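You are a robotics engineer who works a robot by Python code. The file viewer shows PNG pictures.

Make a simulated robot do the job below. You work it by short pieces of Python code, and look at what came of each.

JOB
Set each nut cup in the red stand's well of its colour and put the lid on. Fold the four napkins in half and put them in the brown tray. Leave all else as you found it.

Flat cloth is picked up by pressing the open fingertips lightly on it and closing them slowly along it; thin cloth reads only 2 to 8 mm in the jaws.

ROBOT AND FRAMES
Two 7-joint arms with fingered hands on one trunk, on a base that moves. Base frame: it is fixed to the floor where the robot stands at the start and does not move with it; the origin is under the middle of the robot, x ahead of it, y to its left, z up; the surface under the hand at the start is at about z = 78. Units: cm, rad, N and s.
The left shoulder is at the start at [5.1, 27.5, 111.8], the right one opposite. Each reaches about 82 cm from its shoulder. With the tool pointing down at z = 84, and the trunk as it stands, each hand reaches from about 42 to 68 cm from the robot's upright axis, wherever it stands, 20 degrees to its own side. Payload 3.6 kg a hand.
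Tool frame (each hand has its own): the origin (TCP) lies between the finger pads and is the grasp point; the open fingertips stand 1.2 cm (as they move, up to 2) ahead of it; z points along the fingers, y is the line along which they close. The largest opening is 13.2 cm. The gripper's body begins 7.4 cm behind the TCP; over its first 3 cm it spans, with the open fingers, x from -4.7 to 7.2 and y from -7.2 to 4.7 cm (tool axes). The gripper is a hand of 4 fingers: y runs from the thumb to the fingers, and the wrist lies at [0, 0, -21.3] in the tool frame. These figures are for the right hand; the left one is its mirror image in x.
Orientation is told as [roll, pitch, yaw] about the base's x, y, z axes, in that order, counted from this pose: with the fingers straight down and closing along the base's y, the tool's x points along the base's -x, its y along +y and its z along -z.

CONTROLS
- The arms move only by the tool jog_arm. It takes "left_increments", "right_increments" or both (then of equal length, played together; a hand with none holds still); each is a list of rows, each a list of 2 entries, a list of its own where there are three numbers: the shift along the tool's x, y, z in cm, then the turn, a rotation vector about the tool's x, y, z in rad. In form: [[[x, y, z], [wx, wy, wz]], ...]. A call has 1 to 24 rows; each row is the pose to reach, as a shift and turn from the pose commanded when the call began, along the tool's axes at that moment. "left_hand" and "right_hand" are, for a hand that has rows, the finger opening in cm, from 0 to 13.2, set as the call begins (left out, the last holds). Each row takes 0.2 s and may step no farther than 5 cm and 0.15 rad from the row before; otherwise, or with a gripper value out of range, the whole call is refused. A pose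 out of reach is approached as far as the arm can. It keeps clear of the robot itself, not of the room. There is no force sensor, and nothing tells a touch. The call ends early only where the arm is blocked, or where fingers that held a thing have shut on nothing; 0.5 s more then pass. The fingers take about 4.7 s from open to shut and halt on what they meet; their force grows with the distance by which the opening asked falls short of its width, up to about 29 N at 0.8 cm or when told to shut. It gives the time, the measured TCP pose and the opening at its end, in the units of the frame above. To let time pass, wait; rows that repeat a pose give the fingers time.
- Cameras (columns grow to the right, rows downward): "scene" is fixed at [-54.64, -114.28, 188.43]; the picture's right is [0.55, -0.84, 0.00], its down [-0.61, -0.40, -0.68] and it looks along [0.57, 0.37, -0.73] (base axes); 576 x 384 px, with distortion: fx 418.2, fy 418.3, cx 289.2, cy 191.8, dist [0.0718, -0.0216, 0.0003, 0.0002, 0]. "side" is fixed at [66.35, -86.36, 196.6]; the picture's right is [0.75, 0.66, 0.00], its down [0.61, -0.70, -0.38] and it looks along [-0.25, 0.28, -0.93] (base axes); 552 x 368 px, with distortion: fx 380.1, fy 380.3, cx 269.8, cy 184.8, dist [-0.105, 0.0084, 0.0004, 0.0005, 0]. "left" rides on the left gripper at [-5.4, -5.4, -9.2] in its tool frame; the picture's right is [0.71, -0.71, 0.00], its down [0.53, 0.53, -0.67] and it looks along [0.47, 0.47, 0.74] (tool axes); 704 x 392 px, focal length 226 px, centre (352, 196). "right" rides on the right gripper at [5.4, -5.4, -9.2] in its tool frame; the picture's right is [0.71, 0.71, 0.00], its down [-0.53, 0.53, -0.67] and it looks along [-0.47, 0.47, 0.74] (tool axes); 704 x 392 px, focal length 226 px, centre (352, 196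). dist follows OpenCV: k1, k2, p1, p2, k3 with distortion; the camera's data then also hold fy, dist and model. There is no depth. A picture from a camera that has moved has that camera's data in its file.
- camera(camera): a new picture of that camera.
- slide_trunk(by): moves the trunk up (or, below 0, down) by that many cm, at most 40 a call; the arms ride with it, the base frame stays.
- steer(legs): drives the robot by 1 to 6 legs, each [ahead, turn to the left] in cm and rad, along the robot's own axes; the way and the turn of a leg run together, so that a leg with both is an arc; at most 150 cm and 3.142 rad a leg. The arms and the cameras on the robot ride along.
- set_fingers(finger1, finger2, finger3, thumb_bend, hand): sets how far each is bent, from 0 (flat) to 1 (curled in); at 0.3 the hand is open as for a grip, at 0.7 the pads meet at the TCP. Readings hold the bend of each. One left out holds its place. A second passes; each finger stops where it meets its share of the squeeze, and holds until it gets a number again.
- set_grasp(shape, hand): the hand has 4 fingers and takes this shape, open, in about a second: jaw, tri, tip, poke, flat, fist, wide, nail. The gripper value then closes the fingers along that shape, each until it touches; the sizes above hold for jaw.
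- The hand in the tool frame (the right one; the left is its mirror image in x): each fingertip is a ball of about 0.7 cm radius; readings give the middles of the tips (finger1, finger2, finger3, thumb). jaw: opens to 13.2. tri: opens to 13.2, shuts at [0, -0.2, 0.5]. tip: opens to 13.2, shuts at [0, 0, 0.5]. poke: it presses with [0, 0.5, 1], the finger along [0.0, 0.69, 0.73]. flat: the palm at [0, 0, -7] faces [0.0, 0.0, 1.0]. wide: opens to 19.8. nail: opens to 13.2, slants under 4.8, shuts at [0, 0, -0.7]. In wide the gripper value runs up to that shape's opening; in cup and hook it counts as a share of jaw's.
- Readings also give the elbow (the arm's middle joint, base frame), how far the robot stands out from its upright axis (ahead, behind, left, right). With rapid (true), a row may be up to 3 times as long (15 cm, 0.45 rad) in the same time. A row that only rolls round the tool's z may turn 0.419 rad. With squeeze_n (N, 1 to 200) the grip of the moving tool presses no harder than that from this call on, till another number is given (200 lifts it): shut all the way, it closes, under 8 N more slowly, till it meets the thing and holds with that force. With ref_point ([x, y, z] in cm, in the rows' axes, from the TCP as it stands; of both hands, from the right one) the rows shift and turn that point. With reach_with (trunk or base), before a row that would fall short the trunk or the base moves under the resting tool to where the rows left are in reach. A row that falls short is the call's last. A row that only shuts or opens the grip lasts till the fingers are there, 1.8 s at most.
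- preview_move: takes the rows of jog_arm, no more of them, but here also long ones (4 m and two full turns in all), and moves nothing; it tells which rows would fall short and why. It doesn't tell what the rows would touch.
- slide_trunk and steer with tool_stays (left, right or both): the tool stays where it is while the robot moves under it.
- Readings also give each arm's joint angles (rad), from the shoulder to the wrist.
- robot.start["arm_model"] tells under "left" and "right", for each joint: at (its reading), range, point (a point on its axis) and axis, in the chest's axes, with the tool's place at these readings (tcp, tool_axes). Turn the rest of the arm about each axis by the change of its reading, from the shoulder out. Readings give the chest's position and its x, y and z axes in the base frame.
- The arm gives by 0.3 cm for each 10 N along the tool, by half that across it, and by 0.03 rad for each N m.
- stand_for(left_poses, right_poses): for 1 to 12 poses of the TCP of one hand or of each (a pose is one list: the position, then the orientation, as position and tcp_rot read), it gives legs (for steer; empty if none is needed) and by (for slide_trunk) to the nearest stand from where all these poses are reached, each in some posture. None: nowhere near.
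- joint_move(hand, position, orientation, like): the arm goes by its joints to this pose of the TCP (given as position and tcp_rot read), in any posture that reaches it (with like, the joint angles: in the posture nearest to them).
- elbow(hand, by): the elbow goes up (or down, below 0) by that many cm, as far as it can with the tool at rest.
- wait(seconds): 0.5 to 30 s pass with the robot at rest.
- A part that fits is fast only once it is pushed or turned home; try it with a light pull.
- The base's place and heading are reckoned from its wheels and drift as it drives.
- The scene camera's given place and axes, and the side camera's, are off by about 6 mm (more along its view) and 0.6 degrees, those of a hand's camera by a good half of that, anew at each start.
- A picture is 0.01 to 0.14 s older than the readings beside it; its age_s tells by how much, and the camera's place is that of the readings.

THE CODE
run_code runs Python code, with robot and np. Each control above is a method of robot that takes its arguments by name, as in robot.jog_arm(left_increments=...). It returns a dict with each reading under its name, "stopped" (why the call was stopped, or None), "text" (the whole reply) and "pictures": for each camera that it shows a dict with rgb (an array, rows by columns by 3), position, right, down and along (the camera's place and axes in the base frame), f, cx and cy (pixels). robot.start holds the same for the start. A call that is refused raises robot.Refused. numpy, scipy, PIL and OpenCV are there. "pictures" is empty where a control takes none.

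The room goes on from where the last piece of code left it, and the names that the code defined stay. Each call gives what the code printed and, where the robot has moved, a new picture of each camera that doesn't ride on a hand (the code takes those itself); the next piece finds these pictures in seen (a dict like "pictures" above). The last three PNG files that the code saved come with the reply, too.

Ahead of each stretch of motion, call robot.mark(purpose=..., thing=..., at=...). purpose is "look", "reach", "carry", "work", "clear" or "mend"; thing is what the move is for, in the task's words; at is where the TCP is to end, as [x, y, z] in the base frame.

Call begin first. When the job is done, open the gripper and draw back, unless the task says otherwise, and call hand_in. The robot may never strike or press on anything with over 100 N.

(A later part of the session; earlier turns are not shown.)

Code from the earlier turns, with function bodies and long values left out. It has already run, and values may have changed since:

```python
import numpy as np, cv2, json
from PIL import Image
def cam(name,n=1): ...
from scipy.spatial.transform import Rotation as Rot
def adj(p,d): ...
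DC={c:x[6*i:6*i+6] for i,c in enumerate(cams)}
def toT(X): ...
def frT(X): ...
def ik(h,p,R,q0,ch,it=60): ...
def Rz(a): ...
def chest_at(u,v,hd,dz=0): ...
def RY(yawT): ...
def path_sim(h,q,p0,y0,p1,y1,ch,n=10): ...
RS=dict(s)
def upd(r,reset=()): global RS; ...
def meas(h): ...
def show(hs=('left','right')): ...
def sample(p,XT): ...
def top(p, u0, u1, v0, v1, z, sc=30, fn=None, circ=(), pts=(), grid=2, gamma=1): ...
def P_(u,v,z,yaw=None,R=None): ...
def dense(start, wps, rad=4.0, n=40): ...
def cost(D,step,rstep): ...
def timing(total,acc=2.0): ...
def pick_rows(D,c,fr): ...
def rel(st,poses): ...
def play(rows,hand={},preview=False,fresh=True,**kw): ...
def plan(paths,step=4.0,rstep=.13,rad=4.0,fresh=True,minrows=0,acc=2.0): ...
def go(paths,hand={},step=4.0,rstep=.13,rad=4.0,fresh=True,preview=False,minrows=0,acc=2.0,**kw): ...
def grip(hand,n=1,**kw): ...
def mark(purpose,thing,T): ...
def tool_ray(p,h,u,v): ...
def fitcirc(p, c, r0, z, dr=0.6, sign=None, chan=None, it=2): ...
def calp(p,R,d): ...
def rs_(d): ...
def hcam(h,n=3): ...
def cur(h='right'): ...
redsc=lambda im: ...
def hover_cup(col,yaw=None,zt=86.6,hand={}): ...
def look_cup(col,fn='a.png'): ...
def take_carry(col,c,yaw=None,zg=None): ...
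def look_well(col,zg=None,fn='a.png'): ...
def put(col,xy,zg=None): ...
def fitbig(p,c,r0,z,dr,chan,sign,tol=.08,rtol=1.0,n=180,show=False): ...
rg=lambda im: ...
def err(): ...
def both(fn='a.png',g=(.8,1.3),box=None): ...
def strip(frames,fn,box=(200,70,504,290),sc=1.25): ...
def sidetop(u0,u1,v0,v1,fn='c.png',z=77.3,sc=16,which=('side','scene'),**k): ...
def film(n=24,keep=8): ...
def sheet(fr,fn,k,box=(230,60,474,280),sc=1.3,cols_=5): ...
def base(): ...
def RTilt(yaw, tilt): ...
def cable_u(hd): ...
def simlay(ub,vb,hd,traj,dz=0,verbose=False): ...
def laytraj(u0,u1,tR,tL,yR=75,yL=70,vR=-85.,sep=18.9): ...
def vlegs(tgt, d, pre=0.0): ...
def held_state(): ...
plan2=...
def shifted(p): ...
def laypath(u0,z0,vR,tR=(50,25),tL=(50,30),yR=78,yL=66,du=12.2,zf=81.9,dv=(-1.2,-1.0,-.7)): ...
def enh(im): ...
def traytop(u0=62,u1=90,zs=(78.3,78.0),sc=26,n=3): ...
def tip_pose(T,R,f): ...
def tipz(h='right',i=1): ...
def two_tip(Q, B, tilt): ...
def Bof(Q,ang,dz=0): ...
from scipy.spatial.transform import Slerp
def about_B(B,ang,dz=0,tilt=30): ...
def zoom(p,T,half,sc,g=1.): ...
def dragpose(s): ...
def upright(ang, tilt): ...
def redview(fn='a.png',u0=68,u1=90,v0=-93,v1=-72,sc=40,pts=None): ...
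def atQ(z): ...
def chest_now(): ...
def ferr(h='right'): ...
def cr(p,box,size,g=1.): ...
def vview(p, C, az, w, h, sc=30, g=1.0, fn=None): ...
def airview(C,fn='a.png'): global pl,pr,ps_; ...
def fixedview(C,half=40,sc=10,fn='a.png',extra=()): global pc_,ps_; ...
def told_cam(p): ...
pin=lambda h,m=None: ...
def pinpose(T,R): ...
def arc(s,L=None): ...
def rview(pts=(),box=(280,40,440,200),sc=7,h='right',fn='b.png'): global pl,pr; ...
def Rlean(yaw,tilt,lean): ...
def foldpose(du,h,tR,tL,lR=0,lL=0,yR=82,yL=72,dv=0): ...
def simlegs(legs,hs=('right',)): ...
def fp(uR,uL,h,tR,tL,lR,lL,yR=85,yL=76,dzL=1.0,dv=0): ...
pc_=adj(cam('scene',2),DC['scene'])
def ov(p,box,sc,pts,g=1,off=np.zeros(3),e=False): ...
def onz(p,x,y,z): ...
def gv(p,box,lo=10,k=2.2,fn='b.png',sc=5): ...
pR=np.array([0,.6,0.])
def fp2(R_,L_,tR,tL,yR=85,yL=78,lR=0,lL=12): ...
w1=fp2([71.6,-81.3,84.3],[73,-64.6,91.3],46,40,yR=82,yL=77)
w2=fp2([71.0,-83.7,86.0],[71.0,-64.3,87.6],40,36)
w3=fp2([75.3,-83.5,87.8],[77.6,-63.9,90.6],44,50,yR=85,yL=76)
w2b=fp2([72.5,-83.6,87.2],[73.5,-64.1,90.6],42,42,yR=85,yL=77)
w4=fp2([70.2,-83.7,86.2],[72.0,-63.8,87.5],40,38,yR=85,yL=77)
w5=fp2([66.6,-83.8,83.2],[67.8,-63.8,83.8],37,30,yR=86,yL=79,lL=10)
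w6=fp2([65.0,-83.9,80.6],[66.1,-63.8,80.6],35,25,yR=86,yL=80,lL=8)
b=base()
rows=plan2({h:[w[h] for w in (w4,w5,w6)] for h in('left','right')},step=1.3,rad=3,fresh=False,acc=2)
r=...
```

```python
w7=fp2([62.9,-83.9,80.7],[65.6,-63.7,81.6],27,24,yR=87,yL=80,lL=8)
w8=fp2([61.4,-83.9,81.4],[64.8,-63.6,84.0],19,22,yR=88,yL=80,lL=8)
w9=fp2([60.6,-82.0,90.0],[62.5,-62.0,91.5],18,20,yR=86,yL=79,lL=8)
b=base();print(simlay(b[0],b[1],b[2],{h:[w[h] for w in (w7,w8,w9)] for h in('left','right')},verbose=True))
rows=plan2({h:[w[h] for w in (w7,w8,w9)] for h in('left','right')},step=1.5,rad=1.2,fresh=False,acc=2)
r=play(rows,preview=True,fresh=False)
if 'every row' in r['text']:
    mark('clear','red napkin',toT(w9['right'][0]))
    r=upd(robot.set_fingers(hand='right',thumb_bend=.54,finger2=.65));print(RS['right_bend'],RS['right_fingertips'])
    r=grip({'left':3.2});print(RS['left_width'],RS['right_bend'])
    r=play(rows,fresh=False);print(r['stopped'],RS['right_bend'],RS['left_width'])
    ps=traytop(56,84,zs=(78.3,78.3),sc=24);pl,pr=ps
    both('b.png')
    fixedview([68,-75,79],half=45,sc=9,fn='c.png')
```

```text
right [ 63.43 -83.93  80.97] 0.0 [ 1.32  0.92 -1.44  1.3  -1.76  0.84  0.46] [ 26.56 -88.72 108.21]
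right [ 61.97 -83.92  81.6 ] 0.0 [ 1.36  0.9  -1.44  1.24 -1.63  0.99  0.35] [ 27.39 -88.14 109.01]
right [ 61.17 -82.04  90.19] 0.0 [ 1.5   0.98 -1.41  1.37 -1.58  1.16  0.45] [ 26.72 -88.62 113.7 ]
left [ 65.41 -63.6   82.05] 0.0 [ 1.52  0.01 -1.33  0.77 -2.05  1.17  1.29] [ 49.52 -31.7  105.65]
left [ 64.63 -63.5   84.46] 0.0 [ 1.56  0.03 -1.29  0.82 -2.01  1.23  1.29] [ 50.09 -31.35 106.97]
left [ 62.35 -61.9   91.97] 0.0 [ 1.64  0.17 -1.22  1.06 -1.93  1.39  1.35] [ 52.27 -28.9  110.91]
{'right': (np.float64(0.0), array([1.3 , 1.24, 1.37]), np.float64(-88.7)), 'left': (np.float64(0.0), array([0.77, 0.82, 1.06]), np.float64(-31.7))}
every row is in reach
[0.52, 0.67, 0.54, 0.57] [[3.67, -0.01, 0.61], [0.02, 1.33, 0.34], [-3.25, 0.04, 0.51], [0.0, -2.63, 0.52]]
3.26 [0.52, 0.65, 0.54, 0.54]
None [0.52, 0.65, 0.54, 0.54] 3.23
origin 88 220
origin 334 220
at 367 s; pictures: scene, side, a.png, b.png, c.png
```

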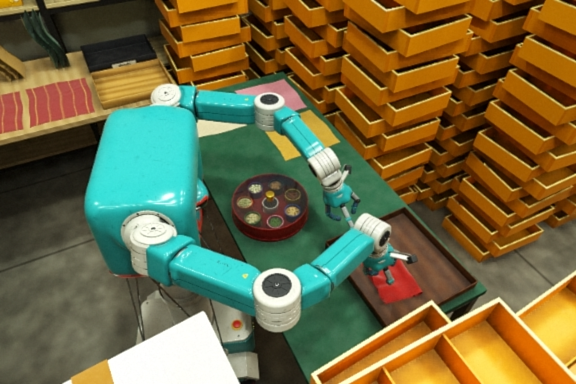

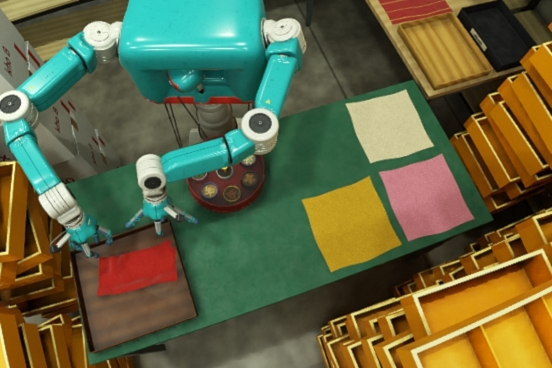

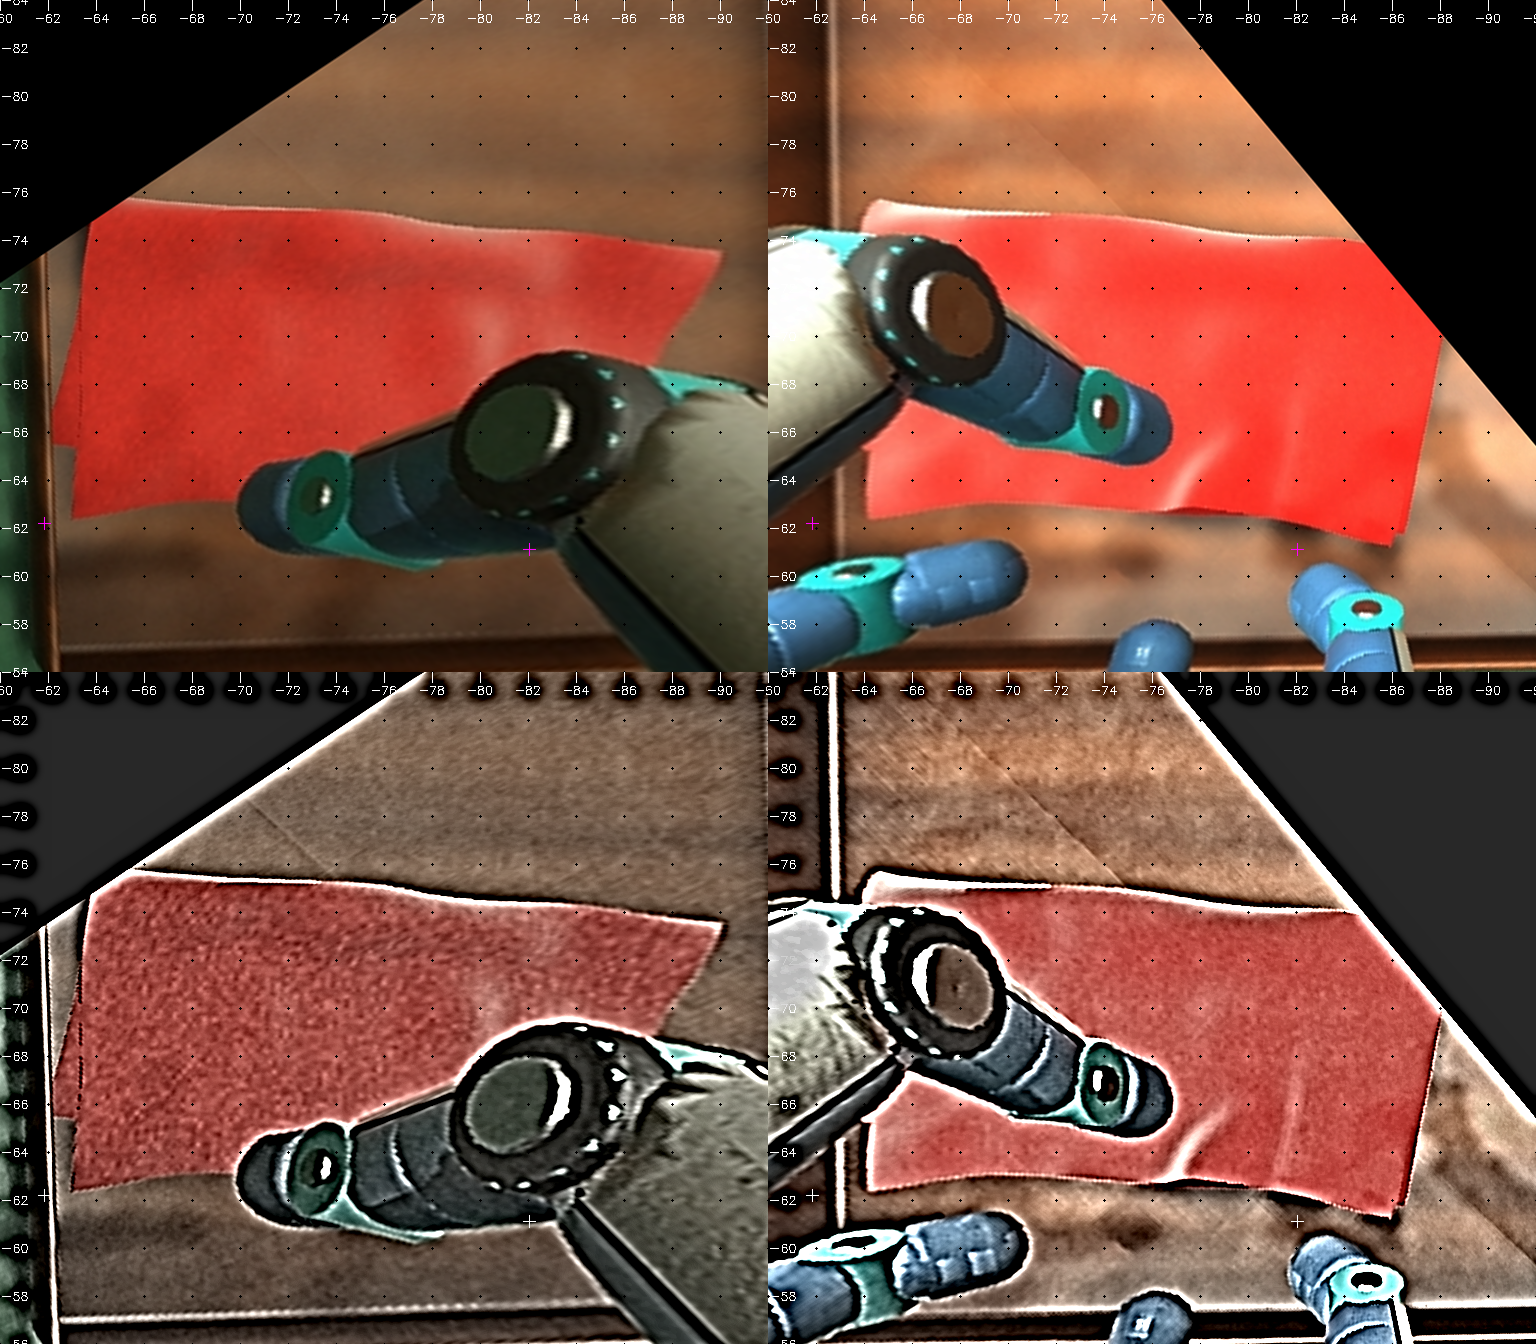

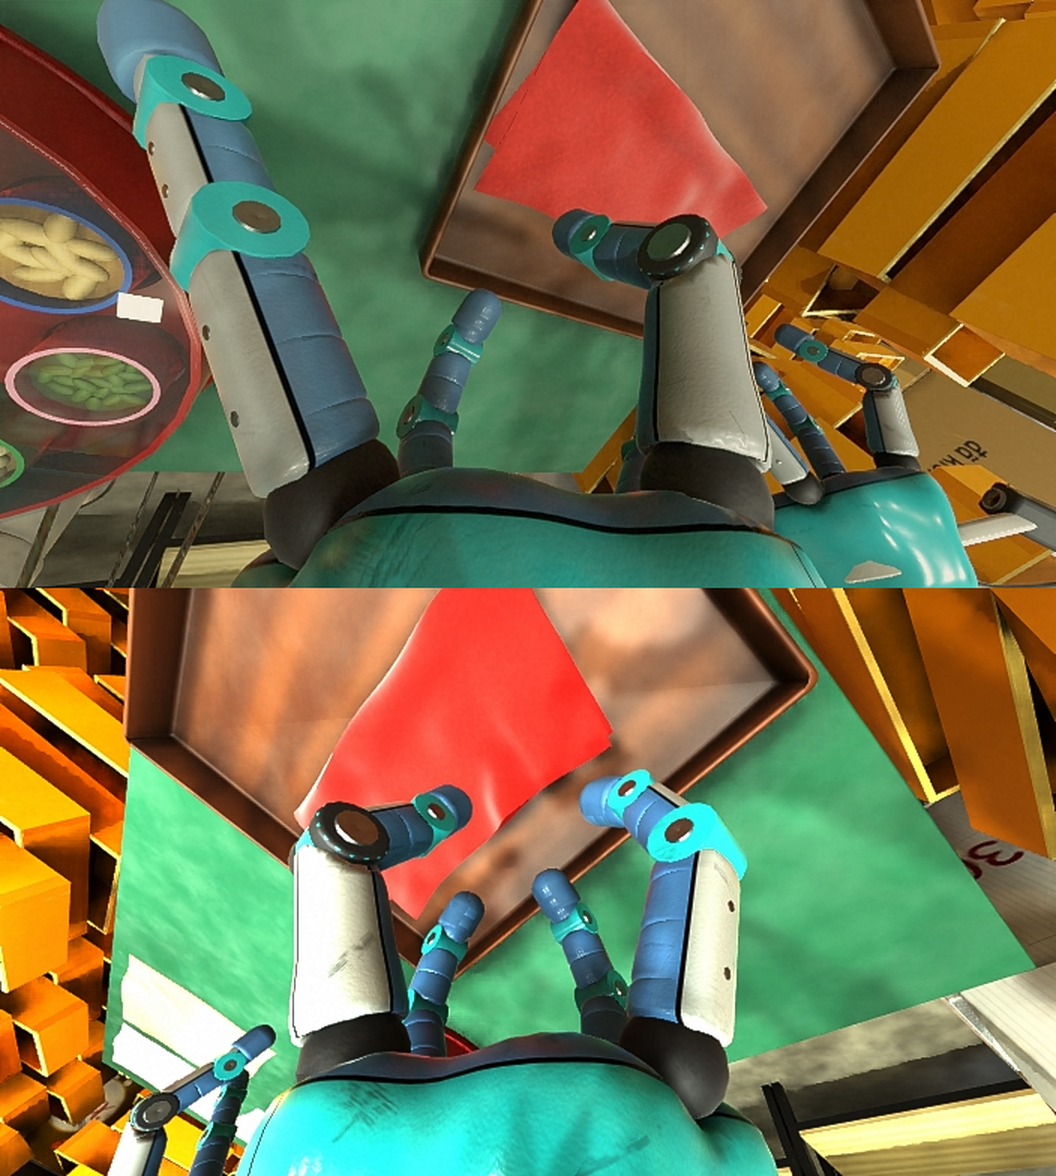

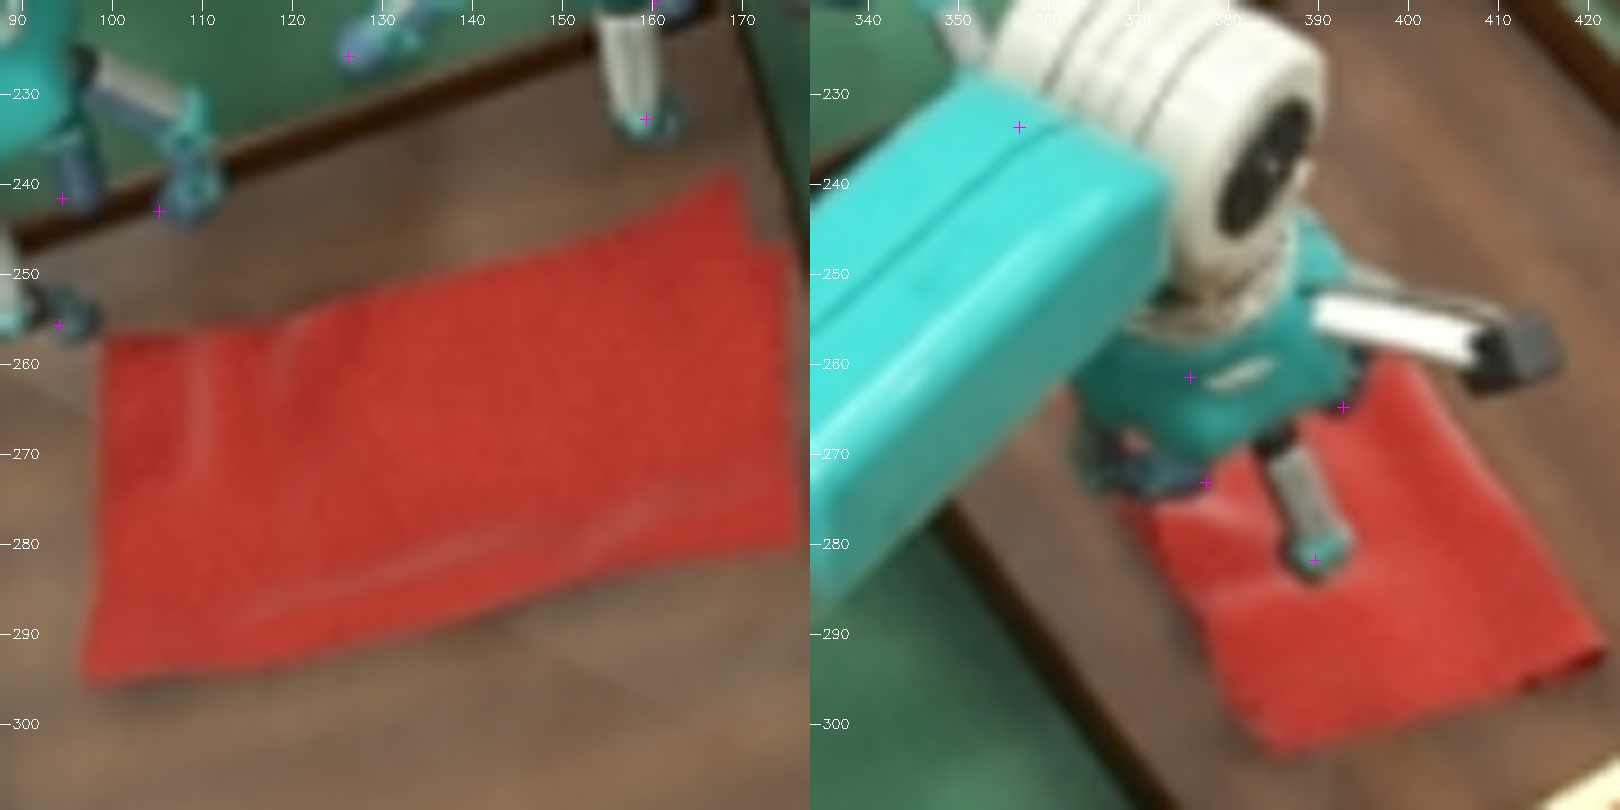

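```python
ps_=adj(cam('side',4),DC['side'])
im=top(ps_,28,94,-22,42,77.5,16,'a.png',grid=4)
CR=np.array([46.4,12.8]);CL=np.array([47.5,33.0])
def stand_eval(st,poses,dz=0):
    ch=chest_at(st[0],st[1],np.radians(st[2]),dz);out=[]
    for h in('right','left'):
        q=np.array(QN[h])
        for p,R in poses[h]:
            q,e,pts=ik(h,p,R,q,ch,it=150)
            out.append((h[0],round(float(e),2),q.round(2).tolist(),toT(pts[3]).round(1).tolist()))
    return out
QN={h:list(RS[h+'_joint angles']) for h in('left','right')}
for h in('left','right'): print(h,[j['range'] for j in robot.start['arm_model'][h]['joints']] if 'joints' in robot.start['arm_model'][h] else robot.start['arm_model'][h])
for st in[(5,-12,30),(8,-14,30),(2,-10,25),(0,-14,30)]:
    print(st)
    for o in stand_eval(st,{'right':[P_(*CR,z,R=RTilt(86,0)) for z in(95,78.6)],'left':[P_(*CL,z,R=RTilt(86,0)) for z in(95,78.9)]}): print('  ',o)
```

```text
left {'at': [1.81043, 0.30875, -1.10287, 1.59471, -1.37724, 1.72718, 0.1199], 'range': [[-1.15192, 2.96706], [-0.40143, 2.56563], [-2.56563, 2.56563], [0.03491, 2.51327], [-2.86234, 2.86234], [-2.00713, 2.00713], [-3.00197, 3.00197]], 'point': [[1.9, 21.46, 0.15], [3.85, 27.53, 2.52], [12.94, 26.95, 4.68], [33.86, 22.74, 10.16], [35.56, 13.45, 12.23], [33.15, -5.76, 15.19], [33.4, -5.76, 9.7]], 'axis': [[0.0002, -0.9554, -0.2955], [-0.2382, -0.287, 0.9278], [-0.9712, 0.0618, -0.2302], [0.2165, -0.1749, -0.9605], [0.1228, 0.9809, -0.1509], [0.9921, -0.1174, 0.0447], [-0.0449, 0.0006, 0.999]], 'slides': [False, False, False, False, False, False, False], 'tcp': [34.11, -5.77, -6.08], 'tool_axes': [[-0.999, -0.0023, -0.0449], [-0.0022, 1.0, -0.0007], [0.0449, -0.0006, -0.999]]}
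right {'at': [0.89256, 1.29364, -0.35989, 2.44381, -1.29102, 1.92894, 2.90929], 'range': [[-1.15192, 2.96706], [-0.40143, 2.56563], [-2.56563, 2.56563], [0.03491, 2.51327], [-2.86234, 2.86234], [-2.00713, 2.00713], [-3.00197, 3.00197]], 'point': [[1.9, -21.45, 0.15], [3.47, -28.03, 0.86], [7.44, -36.47, 0.12], [19.11, -55.16, -0.25], [23.56, -47.68, 3.94], [27.46, -29.81, 10.95], [27.73, -29.83, 5.46]], 'axis': [[-0.0002, -0.9553, 0.2956], [-0.6268, -0.2302, -0.7444], [0.425, -0.9017, -0.0791], [-0.3904, -0.2614, 0.8827], [0.1991, 0.9122, 0.3582], [-0.9717, 0.2311, -0.0486], [0.0492, -0.0029, -0.9988]], 'slides': [False, False, False, False, False, False, False], 'tcp': [28.51, -29.88, -10.31], 'tool_axes': [[-0.9988, 0.0009, -0.0492], [0.0011, 1.0, -0.0029], [0.0492, -0.0029, -0.9988]]}
(5, -12, 30)
   ('r', 0.0, [1.77, 0.38, -1.36, 1.25, -1.39, 1.54, 1.82], [48.7, -16.1, 116.6])
   ('r', 0.0, [1.53, 0.26, -1.52, 1.18, -1.57, 1.3, 1.81], [48.2, -15.1, 107.5])
   ('l', 0.0, [1.58, 0.62, -1.18, 1.0, -1.58, 1.68, 0.11], [18.8, 35.2, 113.2])
   ('l', 0.0, [1.35, 0.51, -1.26, 0.92, -1.69, 1.42, 0.07], [19.0, 34.1, 104.9])
(8, -14, 30)
   ('r', 0.0, [1.79, 0.3, -1.36, 1.21, -1.39, 1.54, 1.87], [50.1, -15.9, 116.5])
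   ('r', 0.0, [1.55, 0.18, -1.52, 1.14, -1.57, 1.31, 1.85], [49.4, -15.0, 107.3])
   ('l', 0.0, [1.54, 0.74, -1.17, 1.16, -1.56, 1.68, 0.14], [18.9, 36.0, 113.2])
   ('l', 0.0, [1.31, 0.64, -1.26, 1.09, -1.7, 1.42, 0.11], [19.0, 35.2, 105.0])
(2, -10, 25)
   ('r', 0.0, [1.78, 0.31, -1.36, 1.11, -1.39, 1.55, 1.66], [44.1, -16.1, 116.2])
   ('r', 0.0, [1.54, 0.19, -1.51, 1.03, -1.55, 1.31, 1.64], [43.5, -15.1, 107.1])
   ('l', 0.0, [1.57, 0.66, -1.18, 1.02, -1.58, 1.68, 0.17], [19.0, 36.9, 113.2])
   ('l', 0.0, [1.34, 0.55, -1.26, 0.94, -1.69, 1.42, 0.13], [19.1, 35.9, 104.9])
(0, -14, 30)
   ('r', 0.0, [1.78, 0.29, -1.37, 0.94, -1.39, 1.57, 1.59], [42.1, -15.8, 115.8])
   ('r', 0.0, [1.53, 0.16, -1.5, 0.84, -1.52, 1.33, 1.56], [41.2, -14.8, 106.7])
   ('l', 0.5, [1.71, 0.31, -1.3, 0.3, -1.52, 1.64, -0.26], [19.3, 24.4, 114.1])
   ('l', 1.5, [1.47, 0.26, -1.44, 0.35, -1.47, 1.36, -0.23], [18.6, 25.1, 105.8])
at 367 s; pictures: a.png
```

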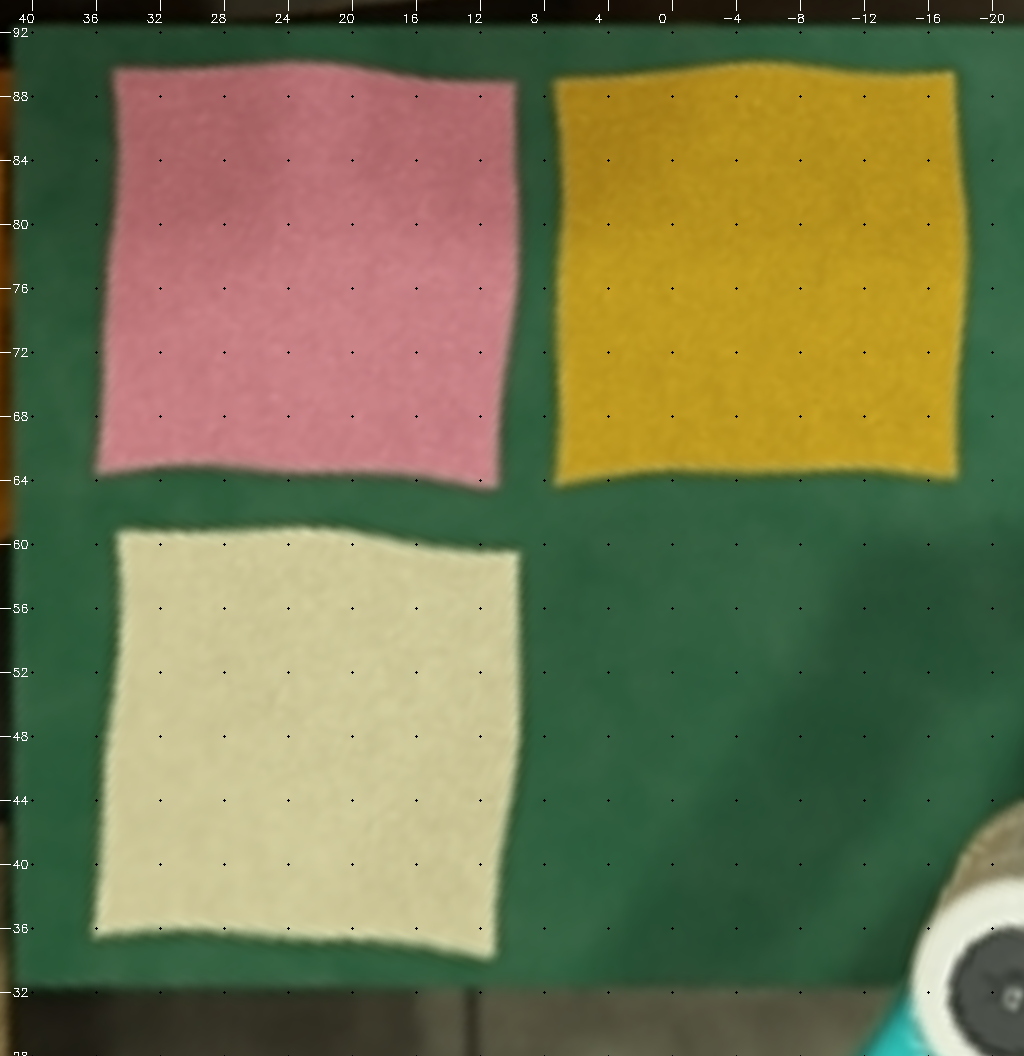

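```python
def rebase(pose,frm,to):
    # the pose that the hand has at stand 'to' if it has 'pose' at stand 'frm'
    R=Rz(np.radians(to[2]-frm[2]));return (frT([to[0],to[1],0])+R@(pose[0]-frT([frm[0],frm[1],0])),R@pose[1])
CR=np.array([46.4,12.0]);CL=np.array([47.75,32.6]);ST=(6,-12.5,30)
hov={'right':P_(*CR,96,R=RTilt(87,0)),'left':P_(*CL,96,R=RTilt(87,0))}
b=base();tr={h:rebase(hov[h],ST,b) for h in hov}
for h in tr: print(h,toT(tr[h][0]))
mid={h:(meas(h)[0]*.7+tr[h][0]*.3+[0,0,3.5],Slerp([0,1],Rot.from_matrix([meas(h)[1],tr[h][1]]))(.3).as_matrix()) for h in tr}
rows=plan2({h:[mid[h],tr[h]] for h in tr},step=4,rad=6,fresh=True,acc=2)
print(len(rows['left']));r=play(rows,preview=True)
print(simlay(b[0],b[1],b[2],{h:[mid[h],tr[h]] for h in tr},verbose=True))
for d,pre in[(16,0),(18,-4),(20,0)]:
    legs=vlegs(ST,d,pre);simlegs(legs,('left',));print()
```

```text
right [ 57.13 -50.77  96.  ]
left [ 73.66 -38.41  96.  ]
10
every row is in reach
right [ 59.91 -72.67  95.45] 0.0 [ 1.65  0.87 -1.39  1.46 -1.54  1.37  0.93] [ 29.77 -85.37 116.87]
right [ 57.13 -50.77  96.  ] 0.0 [ 1.8   0.39 -1.38  1.29 -1.36  1.54  1.83] [ 37.35 -71.89 117.6 ]
left [ 65.65 -54.81  96.68] 0.0 [ 1.65  0.38 -1.15  1.17 -1.76  1.51  1.02] [ 55.12 -23.31 113.45]
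left [ 73.66 -38.41  96.  ] 0.0 [ 1.58  0.65 -1.15  1.05 -1.58  1.7   0.14] [ 57.17 -14.93 113.48]
{'right': (np.float64(0.0), array([1.46, 1.29]), np.float64(-85.4)), 'left': (np.float64(0.0), array([1.17, 1.05]), np.float64(-23.3))}
cusp -2.8 -30.6 h0 98.1 arc 21.4 -68.1
4.7 -33.3 -19.5 lim 14.0 [[45.3, -26.2, 111.1]]
-2.8 -30.6 -19.5 lim 14.0 [[37.8, -23.5, 111.1]]
-2.8 -30.6 39.3 lim 11.7 [[12.1, 7.8, 111.1]]
-2.8 -30.6 98.1 lim 16.5 [[-28.0, 2.1, 111.1]]
-1.2 -20.2 64.1 lim 11.3 [[-3.7, 20.9, 111.1]]
6.0 -12.5 30.0 lim 12.7 [[27.0, 23.0, 111.1]]

cusp -4.5 -29.4 h0 86.3 arc 20.7 -56.3
3.8 -32.8 -21.5 lim 13.7 [[44.7, -27.1, 111.1]]
-4.5 -29.4 -23.5 lim 13.4 [[36.5, -25.1, 111.1]]
-4.5 -29.4 31.4 lim 12.5 [[15.6, 6.6, 111.1]]
-4.5 -29.4 86.3 lim 14.0 [[-22.4, 7.8, 111.1]]
-1.4 -19.6 58.2 lim 11.0 [[0.4, 21.6, 111.1]]
6.0 -12.5 30.0 lim 12.7 [[27.0, 23.0, 111.1]]

cusp -6.6 -29.3 h0 76.3 arc 21.6 -46.3
2.8 -32.6 -19.5 lim 14.0 [[43.4, -25.5, 111.1]]
-6.6 -29.3 -19.5 lim 14.0 [[34.0, -22.2, 111.1]]
-6.6 -29.3 28.4 lim 13.0 [[15.3, 5.6, 111.1]]
-6.6 -29.3 76.3 lim 12.4 [[-17.8, 10.4, 111.1]]
-2.0 -19.6 53.1 lim 11.0 [[3.3, 21.3, 111.1]]
6.0 -12.5 30.0 lim 12.7 [[27.0, 23.0, 111.1]]
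at 367 s; pictures: scene, side
```

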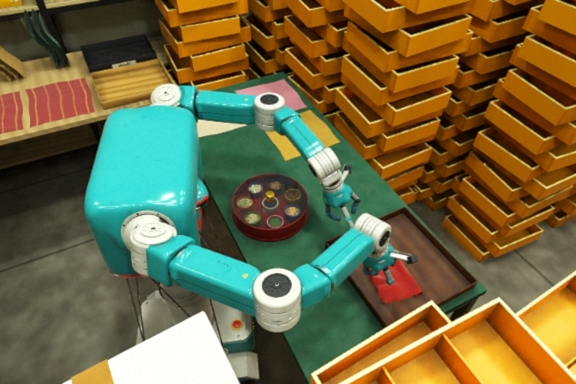

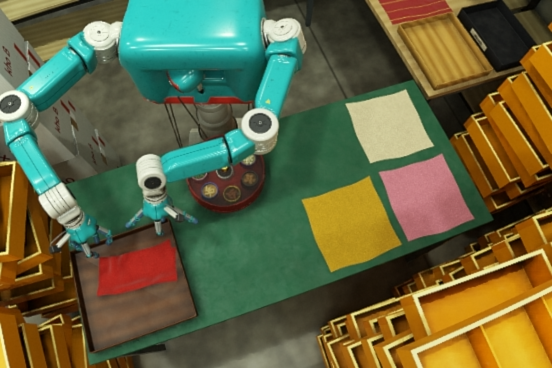

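```python
p1=cam('side',2);p2=cam('scene',2)
Image.fromarray(np.vstack([cr(p1,(0,0,400,160),(1400,560),.6),cr(p2,(0,0,330,384),(1400,1629),.6)[300:1500]])).save('a.png')
for z in(0,40,60,78,100): print(z,onz(p1,60,30,z).round(0),onz(p1,110,8,z).round(0),onz(p1,305,22,z).round(0))
for k in ['LEGS','legs_hist']: print(k in globals())
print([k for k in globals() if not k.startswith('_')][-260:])
```

```text
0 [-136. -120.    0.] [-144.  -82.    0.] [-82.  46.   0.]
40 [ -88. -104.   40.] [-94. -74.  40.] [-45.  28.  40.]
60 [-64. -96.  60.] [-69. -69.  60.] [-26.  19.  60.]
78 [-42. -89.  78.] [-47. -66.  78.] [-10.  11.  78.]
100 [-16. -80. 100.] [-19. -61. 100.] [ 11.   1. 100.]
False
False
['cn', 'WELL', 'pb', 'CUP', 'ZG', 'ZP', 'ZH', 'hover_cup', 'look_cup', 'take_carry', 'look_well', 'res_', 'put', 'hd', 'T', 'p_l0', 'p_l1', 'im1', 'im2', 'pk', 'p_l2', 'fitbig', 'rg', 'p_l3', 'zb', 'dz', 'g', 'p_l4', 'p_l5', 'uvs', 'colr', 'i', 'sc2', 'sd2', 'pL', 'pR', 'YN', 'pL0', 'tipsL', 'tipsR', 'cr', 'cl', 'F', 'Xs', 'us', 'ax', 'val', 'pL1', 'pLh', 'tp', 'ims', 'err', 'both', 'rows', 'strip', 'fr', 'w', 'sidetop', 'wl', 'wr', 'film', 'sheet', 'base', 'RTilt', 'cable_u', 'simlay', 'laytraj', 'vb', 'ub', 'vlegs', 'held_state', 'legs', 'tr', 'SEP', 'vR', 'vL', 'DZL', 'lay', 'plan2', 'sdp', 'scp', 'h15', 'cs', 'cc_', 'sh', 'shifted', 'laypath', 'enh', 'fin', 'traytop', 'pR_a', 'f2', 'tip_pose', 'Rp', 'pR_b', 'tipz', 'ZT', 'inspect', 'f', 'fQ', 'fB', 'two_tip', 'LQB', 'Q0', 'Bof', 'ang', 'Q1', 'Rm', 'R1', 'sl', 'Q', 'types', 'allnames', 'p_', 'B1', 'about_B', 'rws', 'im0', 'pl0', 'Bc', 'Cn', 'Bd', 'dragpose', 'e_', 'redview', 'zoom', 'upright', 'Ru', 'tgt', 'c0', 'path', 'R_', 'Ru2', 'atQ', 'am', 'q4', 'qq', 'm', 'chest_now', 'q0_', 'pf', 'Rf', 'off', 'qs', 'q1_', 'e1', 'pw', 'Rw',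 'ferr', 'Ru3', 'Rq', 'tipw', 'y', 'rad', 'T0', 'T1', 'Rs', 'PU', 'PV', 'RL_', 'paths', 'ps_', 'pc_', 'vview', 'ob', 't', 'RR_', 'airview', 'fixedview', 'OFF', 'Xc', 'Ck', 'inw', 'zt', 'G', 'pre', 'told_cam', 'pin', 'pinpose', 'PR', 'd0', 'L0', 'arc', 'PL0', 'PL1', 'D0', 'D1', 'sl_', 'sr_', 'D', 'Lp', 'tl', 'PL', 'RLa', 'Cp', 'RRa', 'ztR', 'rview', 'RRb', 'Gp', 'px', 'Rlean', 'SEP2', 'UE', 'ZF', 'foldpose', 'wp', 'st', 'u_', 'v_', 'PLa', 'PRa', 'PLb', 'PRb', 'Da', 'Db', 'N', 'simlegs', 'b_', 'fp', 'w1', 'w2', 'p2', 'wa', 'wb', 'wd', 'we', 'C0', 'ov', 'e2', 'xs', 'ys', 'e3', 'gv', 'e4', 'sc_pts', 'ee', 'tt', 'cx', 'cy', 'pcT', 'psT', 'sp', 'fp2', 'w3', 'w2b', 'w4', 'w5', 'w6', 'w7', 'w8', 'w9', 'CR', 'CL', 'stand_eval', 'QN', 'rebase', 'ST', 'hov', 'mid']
at 367 s; pictures: a.png
```

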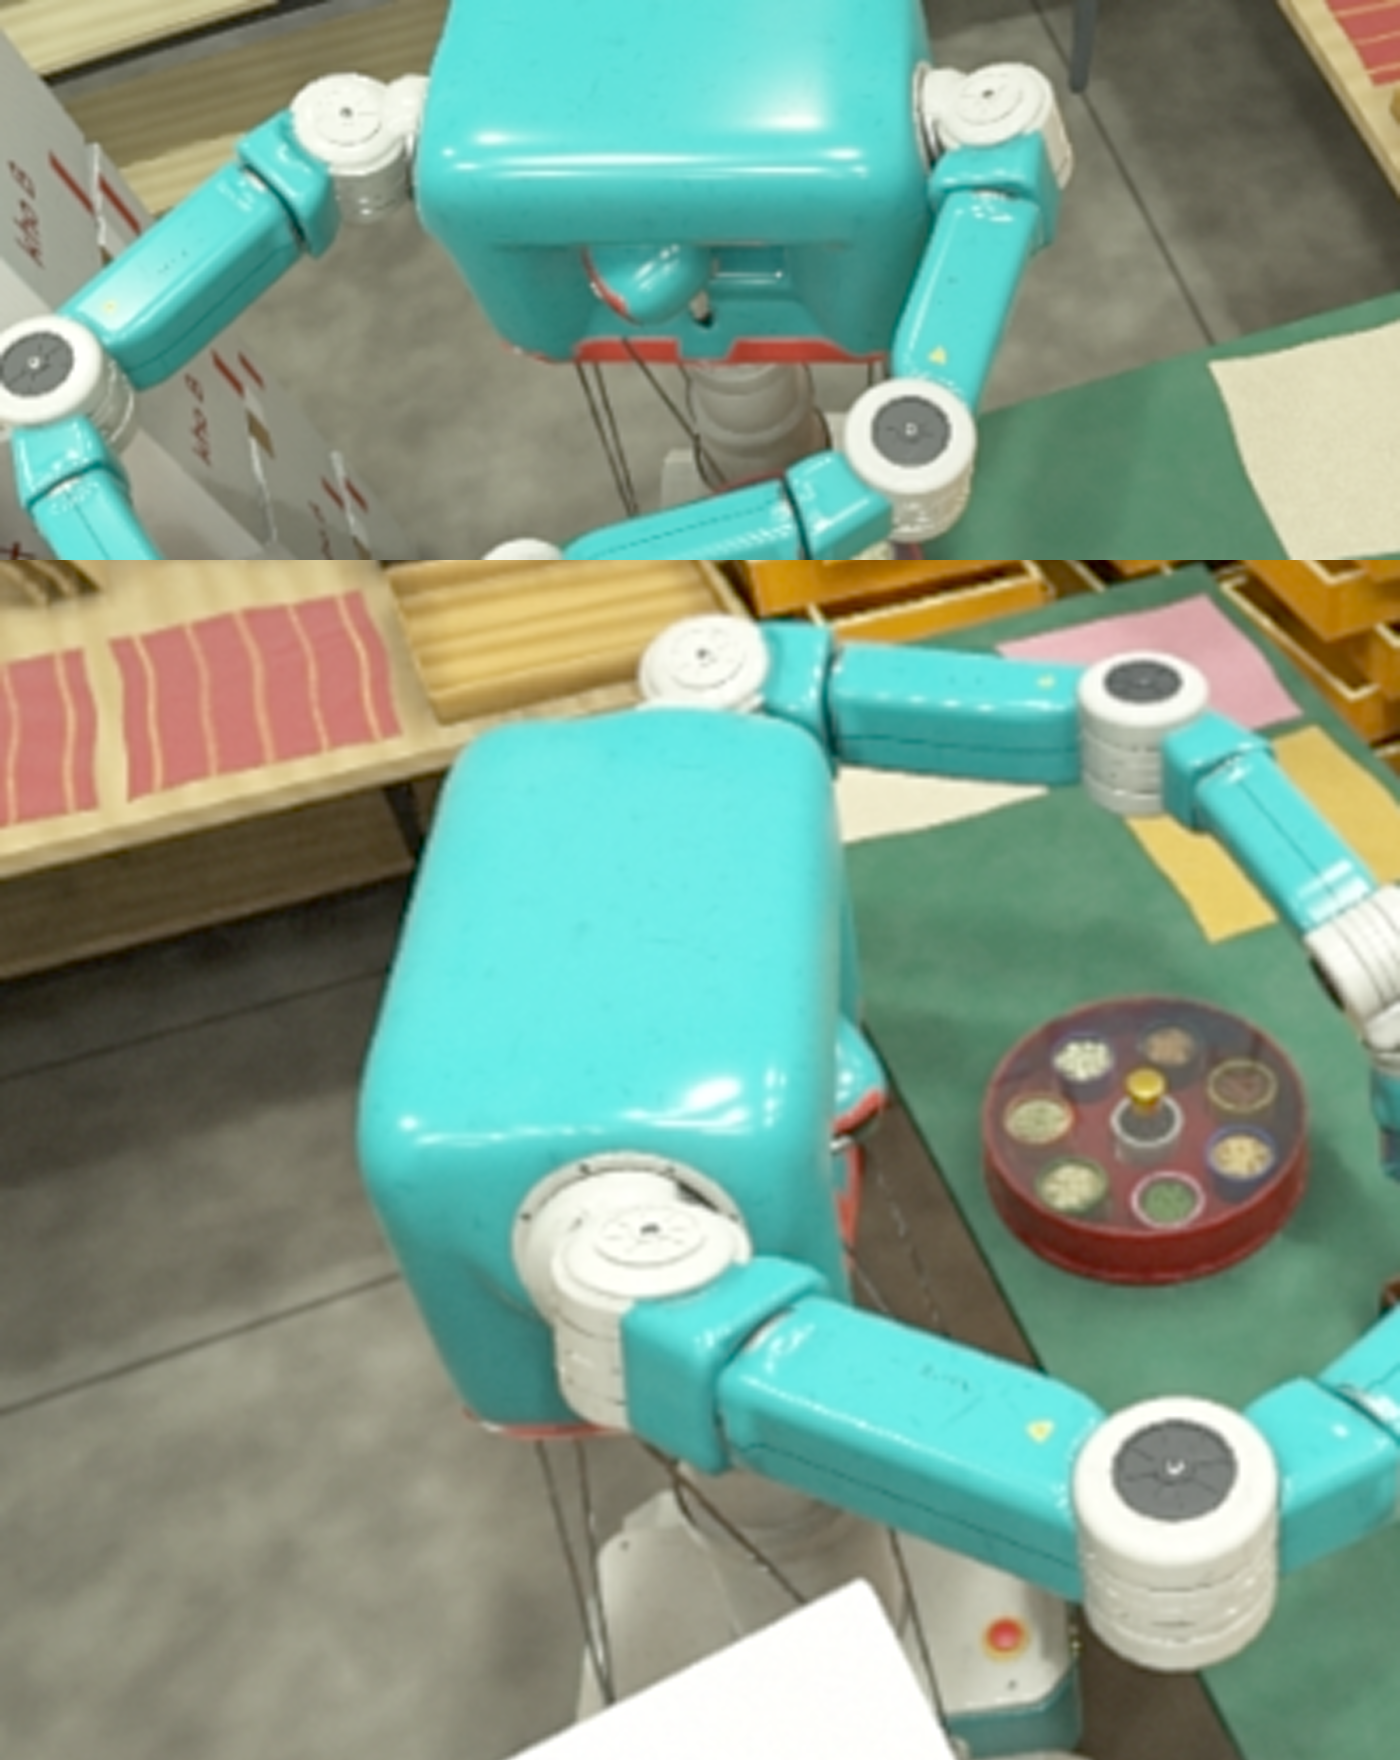

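```python
legs=vlegs(ST,25,-3);simlegs(legs,('left',))
mark('reach','cream napkin',[CR[0],CR[1],96])
r=play(rows,hand={'left':5.6,'right':5.6});print(r['stopped'],RS['right_shape'],RS['right_width'],RS['left_width'])
if not r['stopped']:
    r=robot.steer(legs=legs);upd(r,('left','right'));print(r['stopped']);show()
    pl,pr=hcam('left',3),hcam('right',3)
    ims=[top(p,30,66,4,42,77.5,22,None,pts=[tuple(CR),tuple(CL)],grid=2,gamma=g) for p,g in((pl,1.2),(pr,2.))]
    Image.fromarray(np.hstack(ims)).save('a.png');both('b.png')
```

```text
cusp -11.1 -27.0 h0 50.8 arc 22.6 -20.8
0.5 -31.7 -21.0 lim 13.8 [[41.3, -25.6, 111.1]]
-11.1 -27.0 -22.5 lim 13.5 [[29.8, -22.0, 111.1]]
-11.1 -27.0 14.1 lim 15.6 [[18.8, 1.4, 111.1]]
-11.1 -27.0 50.8 lim 11.0 [[-4.1, 13.6, 111.1]]
-3.2 -19.0 40.4 lim 11.6 [[11.0, 19.7, 111.1]]
6.0 -12.5 30.0 lim 12.7 [[27.0, 23.0, 111.1]]
None tip 5.54 5.58
None
t 376.7 base [  7.22 -14.68] 30.7 chest [0.53, -16.19, 109.09] [0.9985, 0.0072, -0.0538]
left [48.62 30.99 95.86] [-0.23  0.11 87.67] w 5.58 elbow [ 19.98  34.38 113.27] q [1.578, 0.672, -1.148, 1.1, -1.571, 1.707, 0.178]
right [47.53 10.43 95.95] [-0.4  -0.11 87.5 ] w 5.54 elbow [ 51.23 -18.36 118.21] q [1.833, 0.41, -1.4, 1.325, -1.33, 1.52, 1.848]
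at 377 s; pictures: scene, side, a.png, b.png
```

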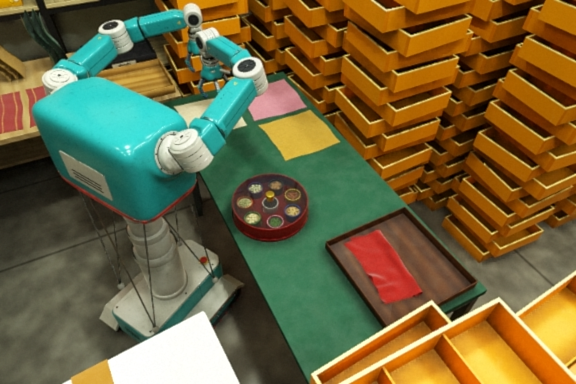

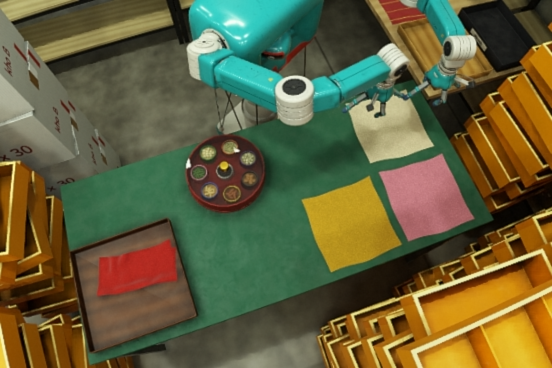

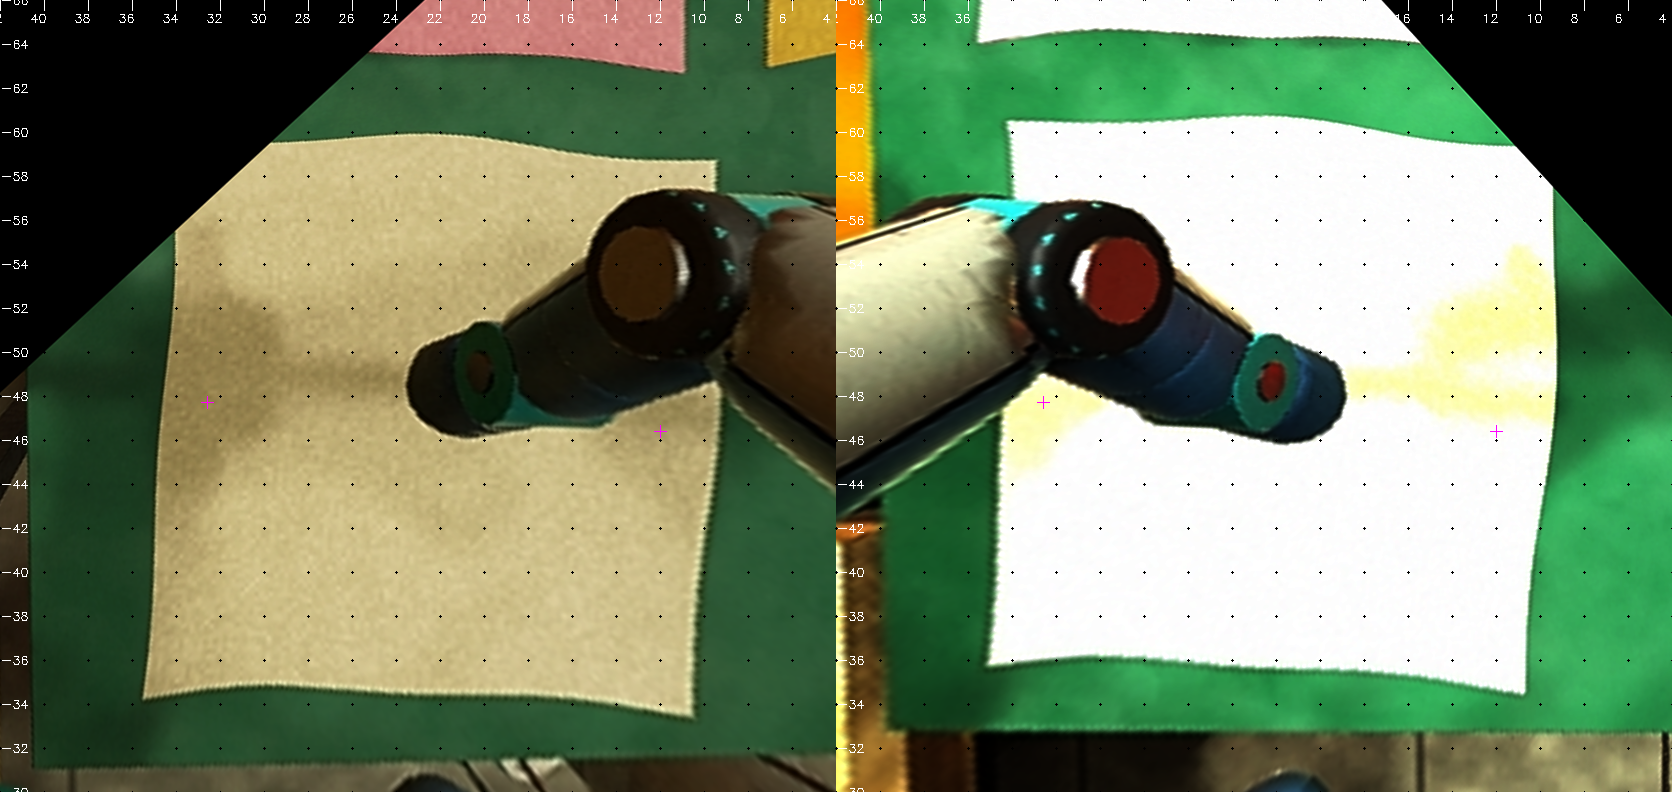

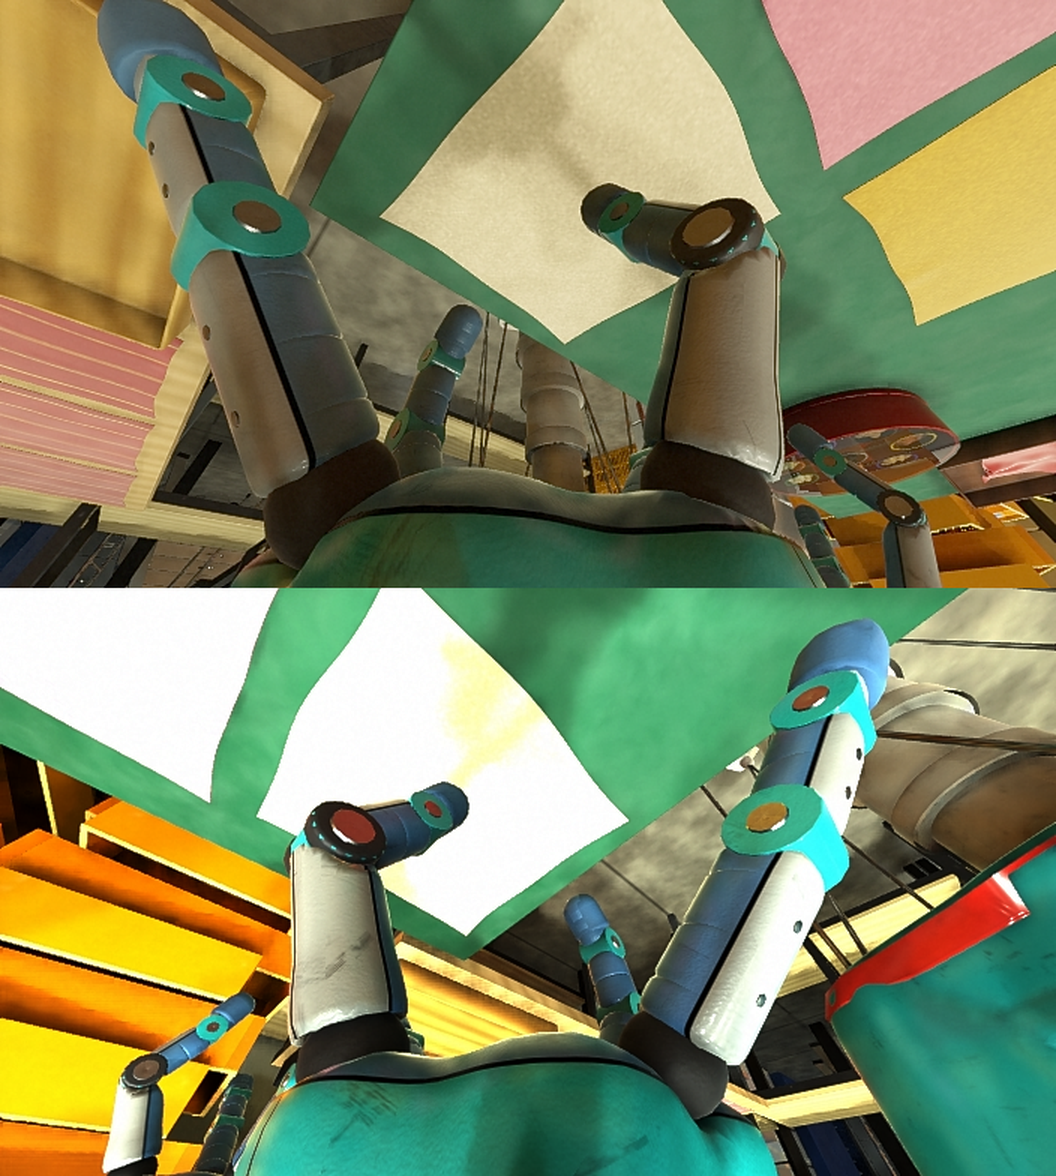

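```python
print(tipz('right',2),tipz('left',2))
CR=np.array([47.0,12.1]);CL=np.array([47.3,32.2])
W={'right':[P_(47.3,11.0,90,R=RTilt(80,0)),P_(*CR,80.6,R=RTilt(79,0))],'left':[P_(48,32,90,R=RTilt(80,0)),P_(*CL,80.9,R=RTilt(79,0))]}
rows=plan2(W,step=3,rad=4,fresh=True,acc=2)
r=play(rows,preview=True)
if 'every row' in r['text']:
    mark('reach','cream napkin',[*CR,78.6])
    r=play(rows);print(r['stopped']);ferr('left');ferr('right')
    pl,pr=hcam('left',3),hcam('right',3)
    ims=[top(p,30,66,4,42,77.3,22,None,pts=[tuple(tipz(h,i)[:2]) for h in('left','right') for i in(1,3)],grid=2,gamma=g) for p,g in((pl,1.2),(pr,2.))]
    Image.fromarray(np.hstack(ims)).save('a.png');both('b.png')
    fixedview([47.5,22,78],half=52,sc=8,fn='c.png')
```

```text
[47.97 20.28 97.18] [48.31 21.36 96.83]
every row is in reach
None
tips [[49.22, 41.7, 81.91], [43.92, 32.9, 80.31], [45.56, 22.93, 81.75], [50.76, 31.54, 80.34]] err [ 0.04  0.01 -0.05] [ 0.   -0.11  0.04]
tips [[45.15, 2.61, 81.6], [43.6, 12.85, 80.09], [48.76, 21.39, 81.29], [50.25, 11.46, 80.01]] err [-0.02  0.02 -0.06] [-0.    0.17  0.1 ]
origin 334 71
origin 158 63
at 379 s; pictures: scene, side, a.png, b.png, c.png
```

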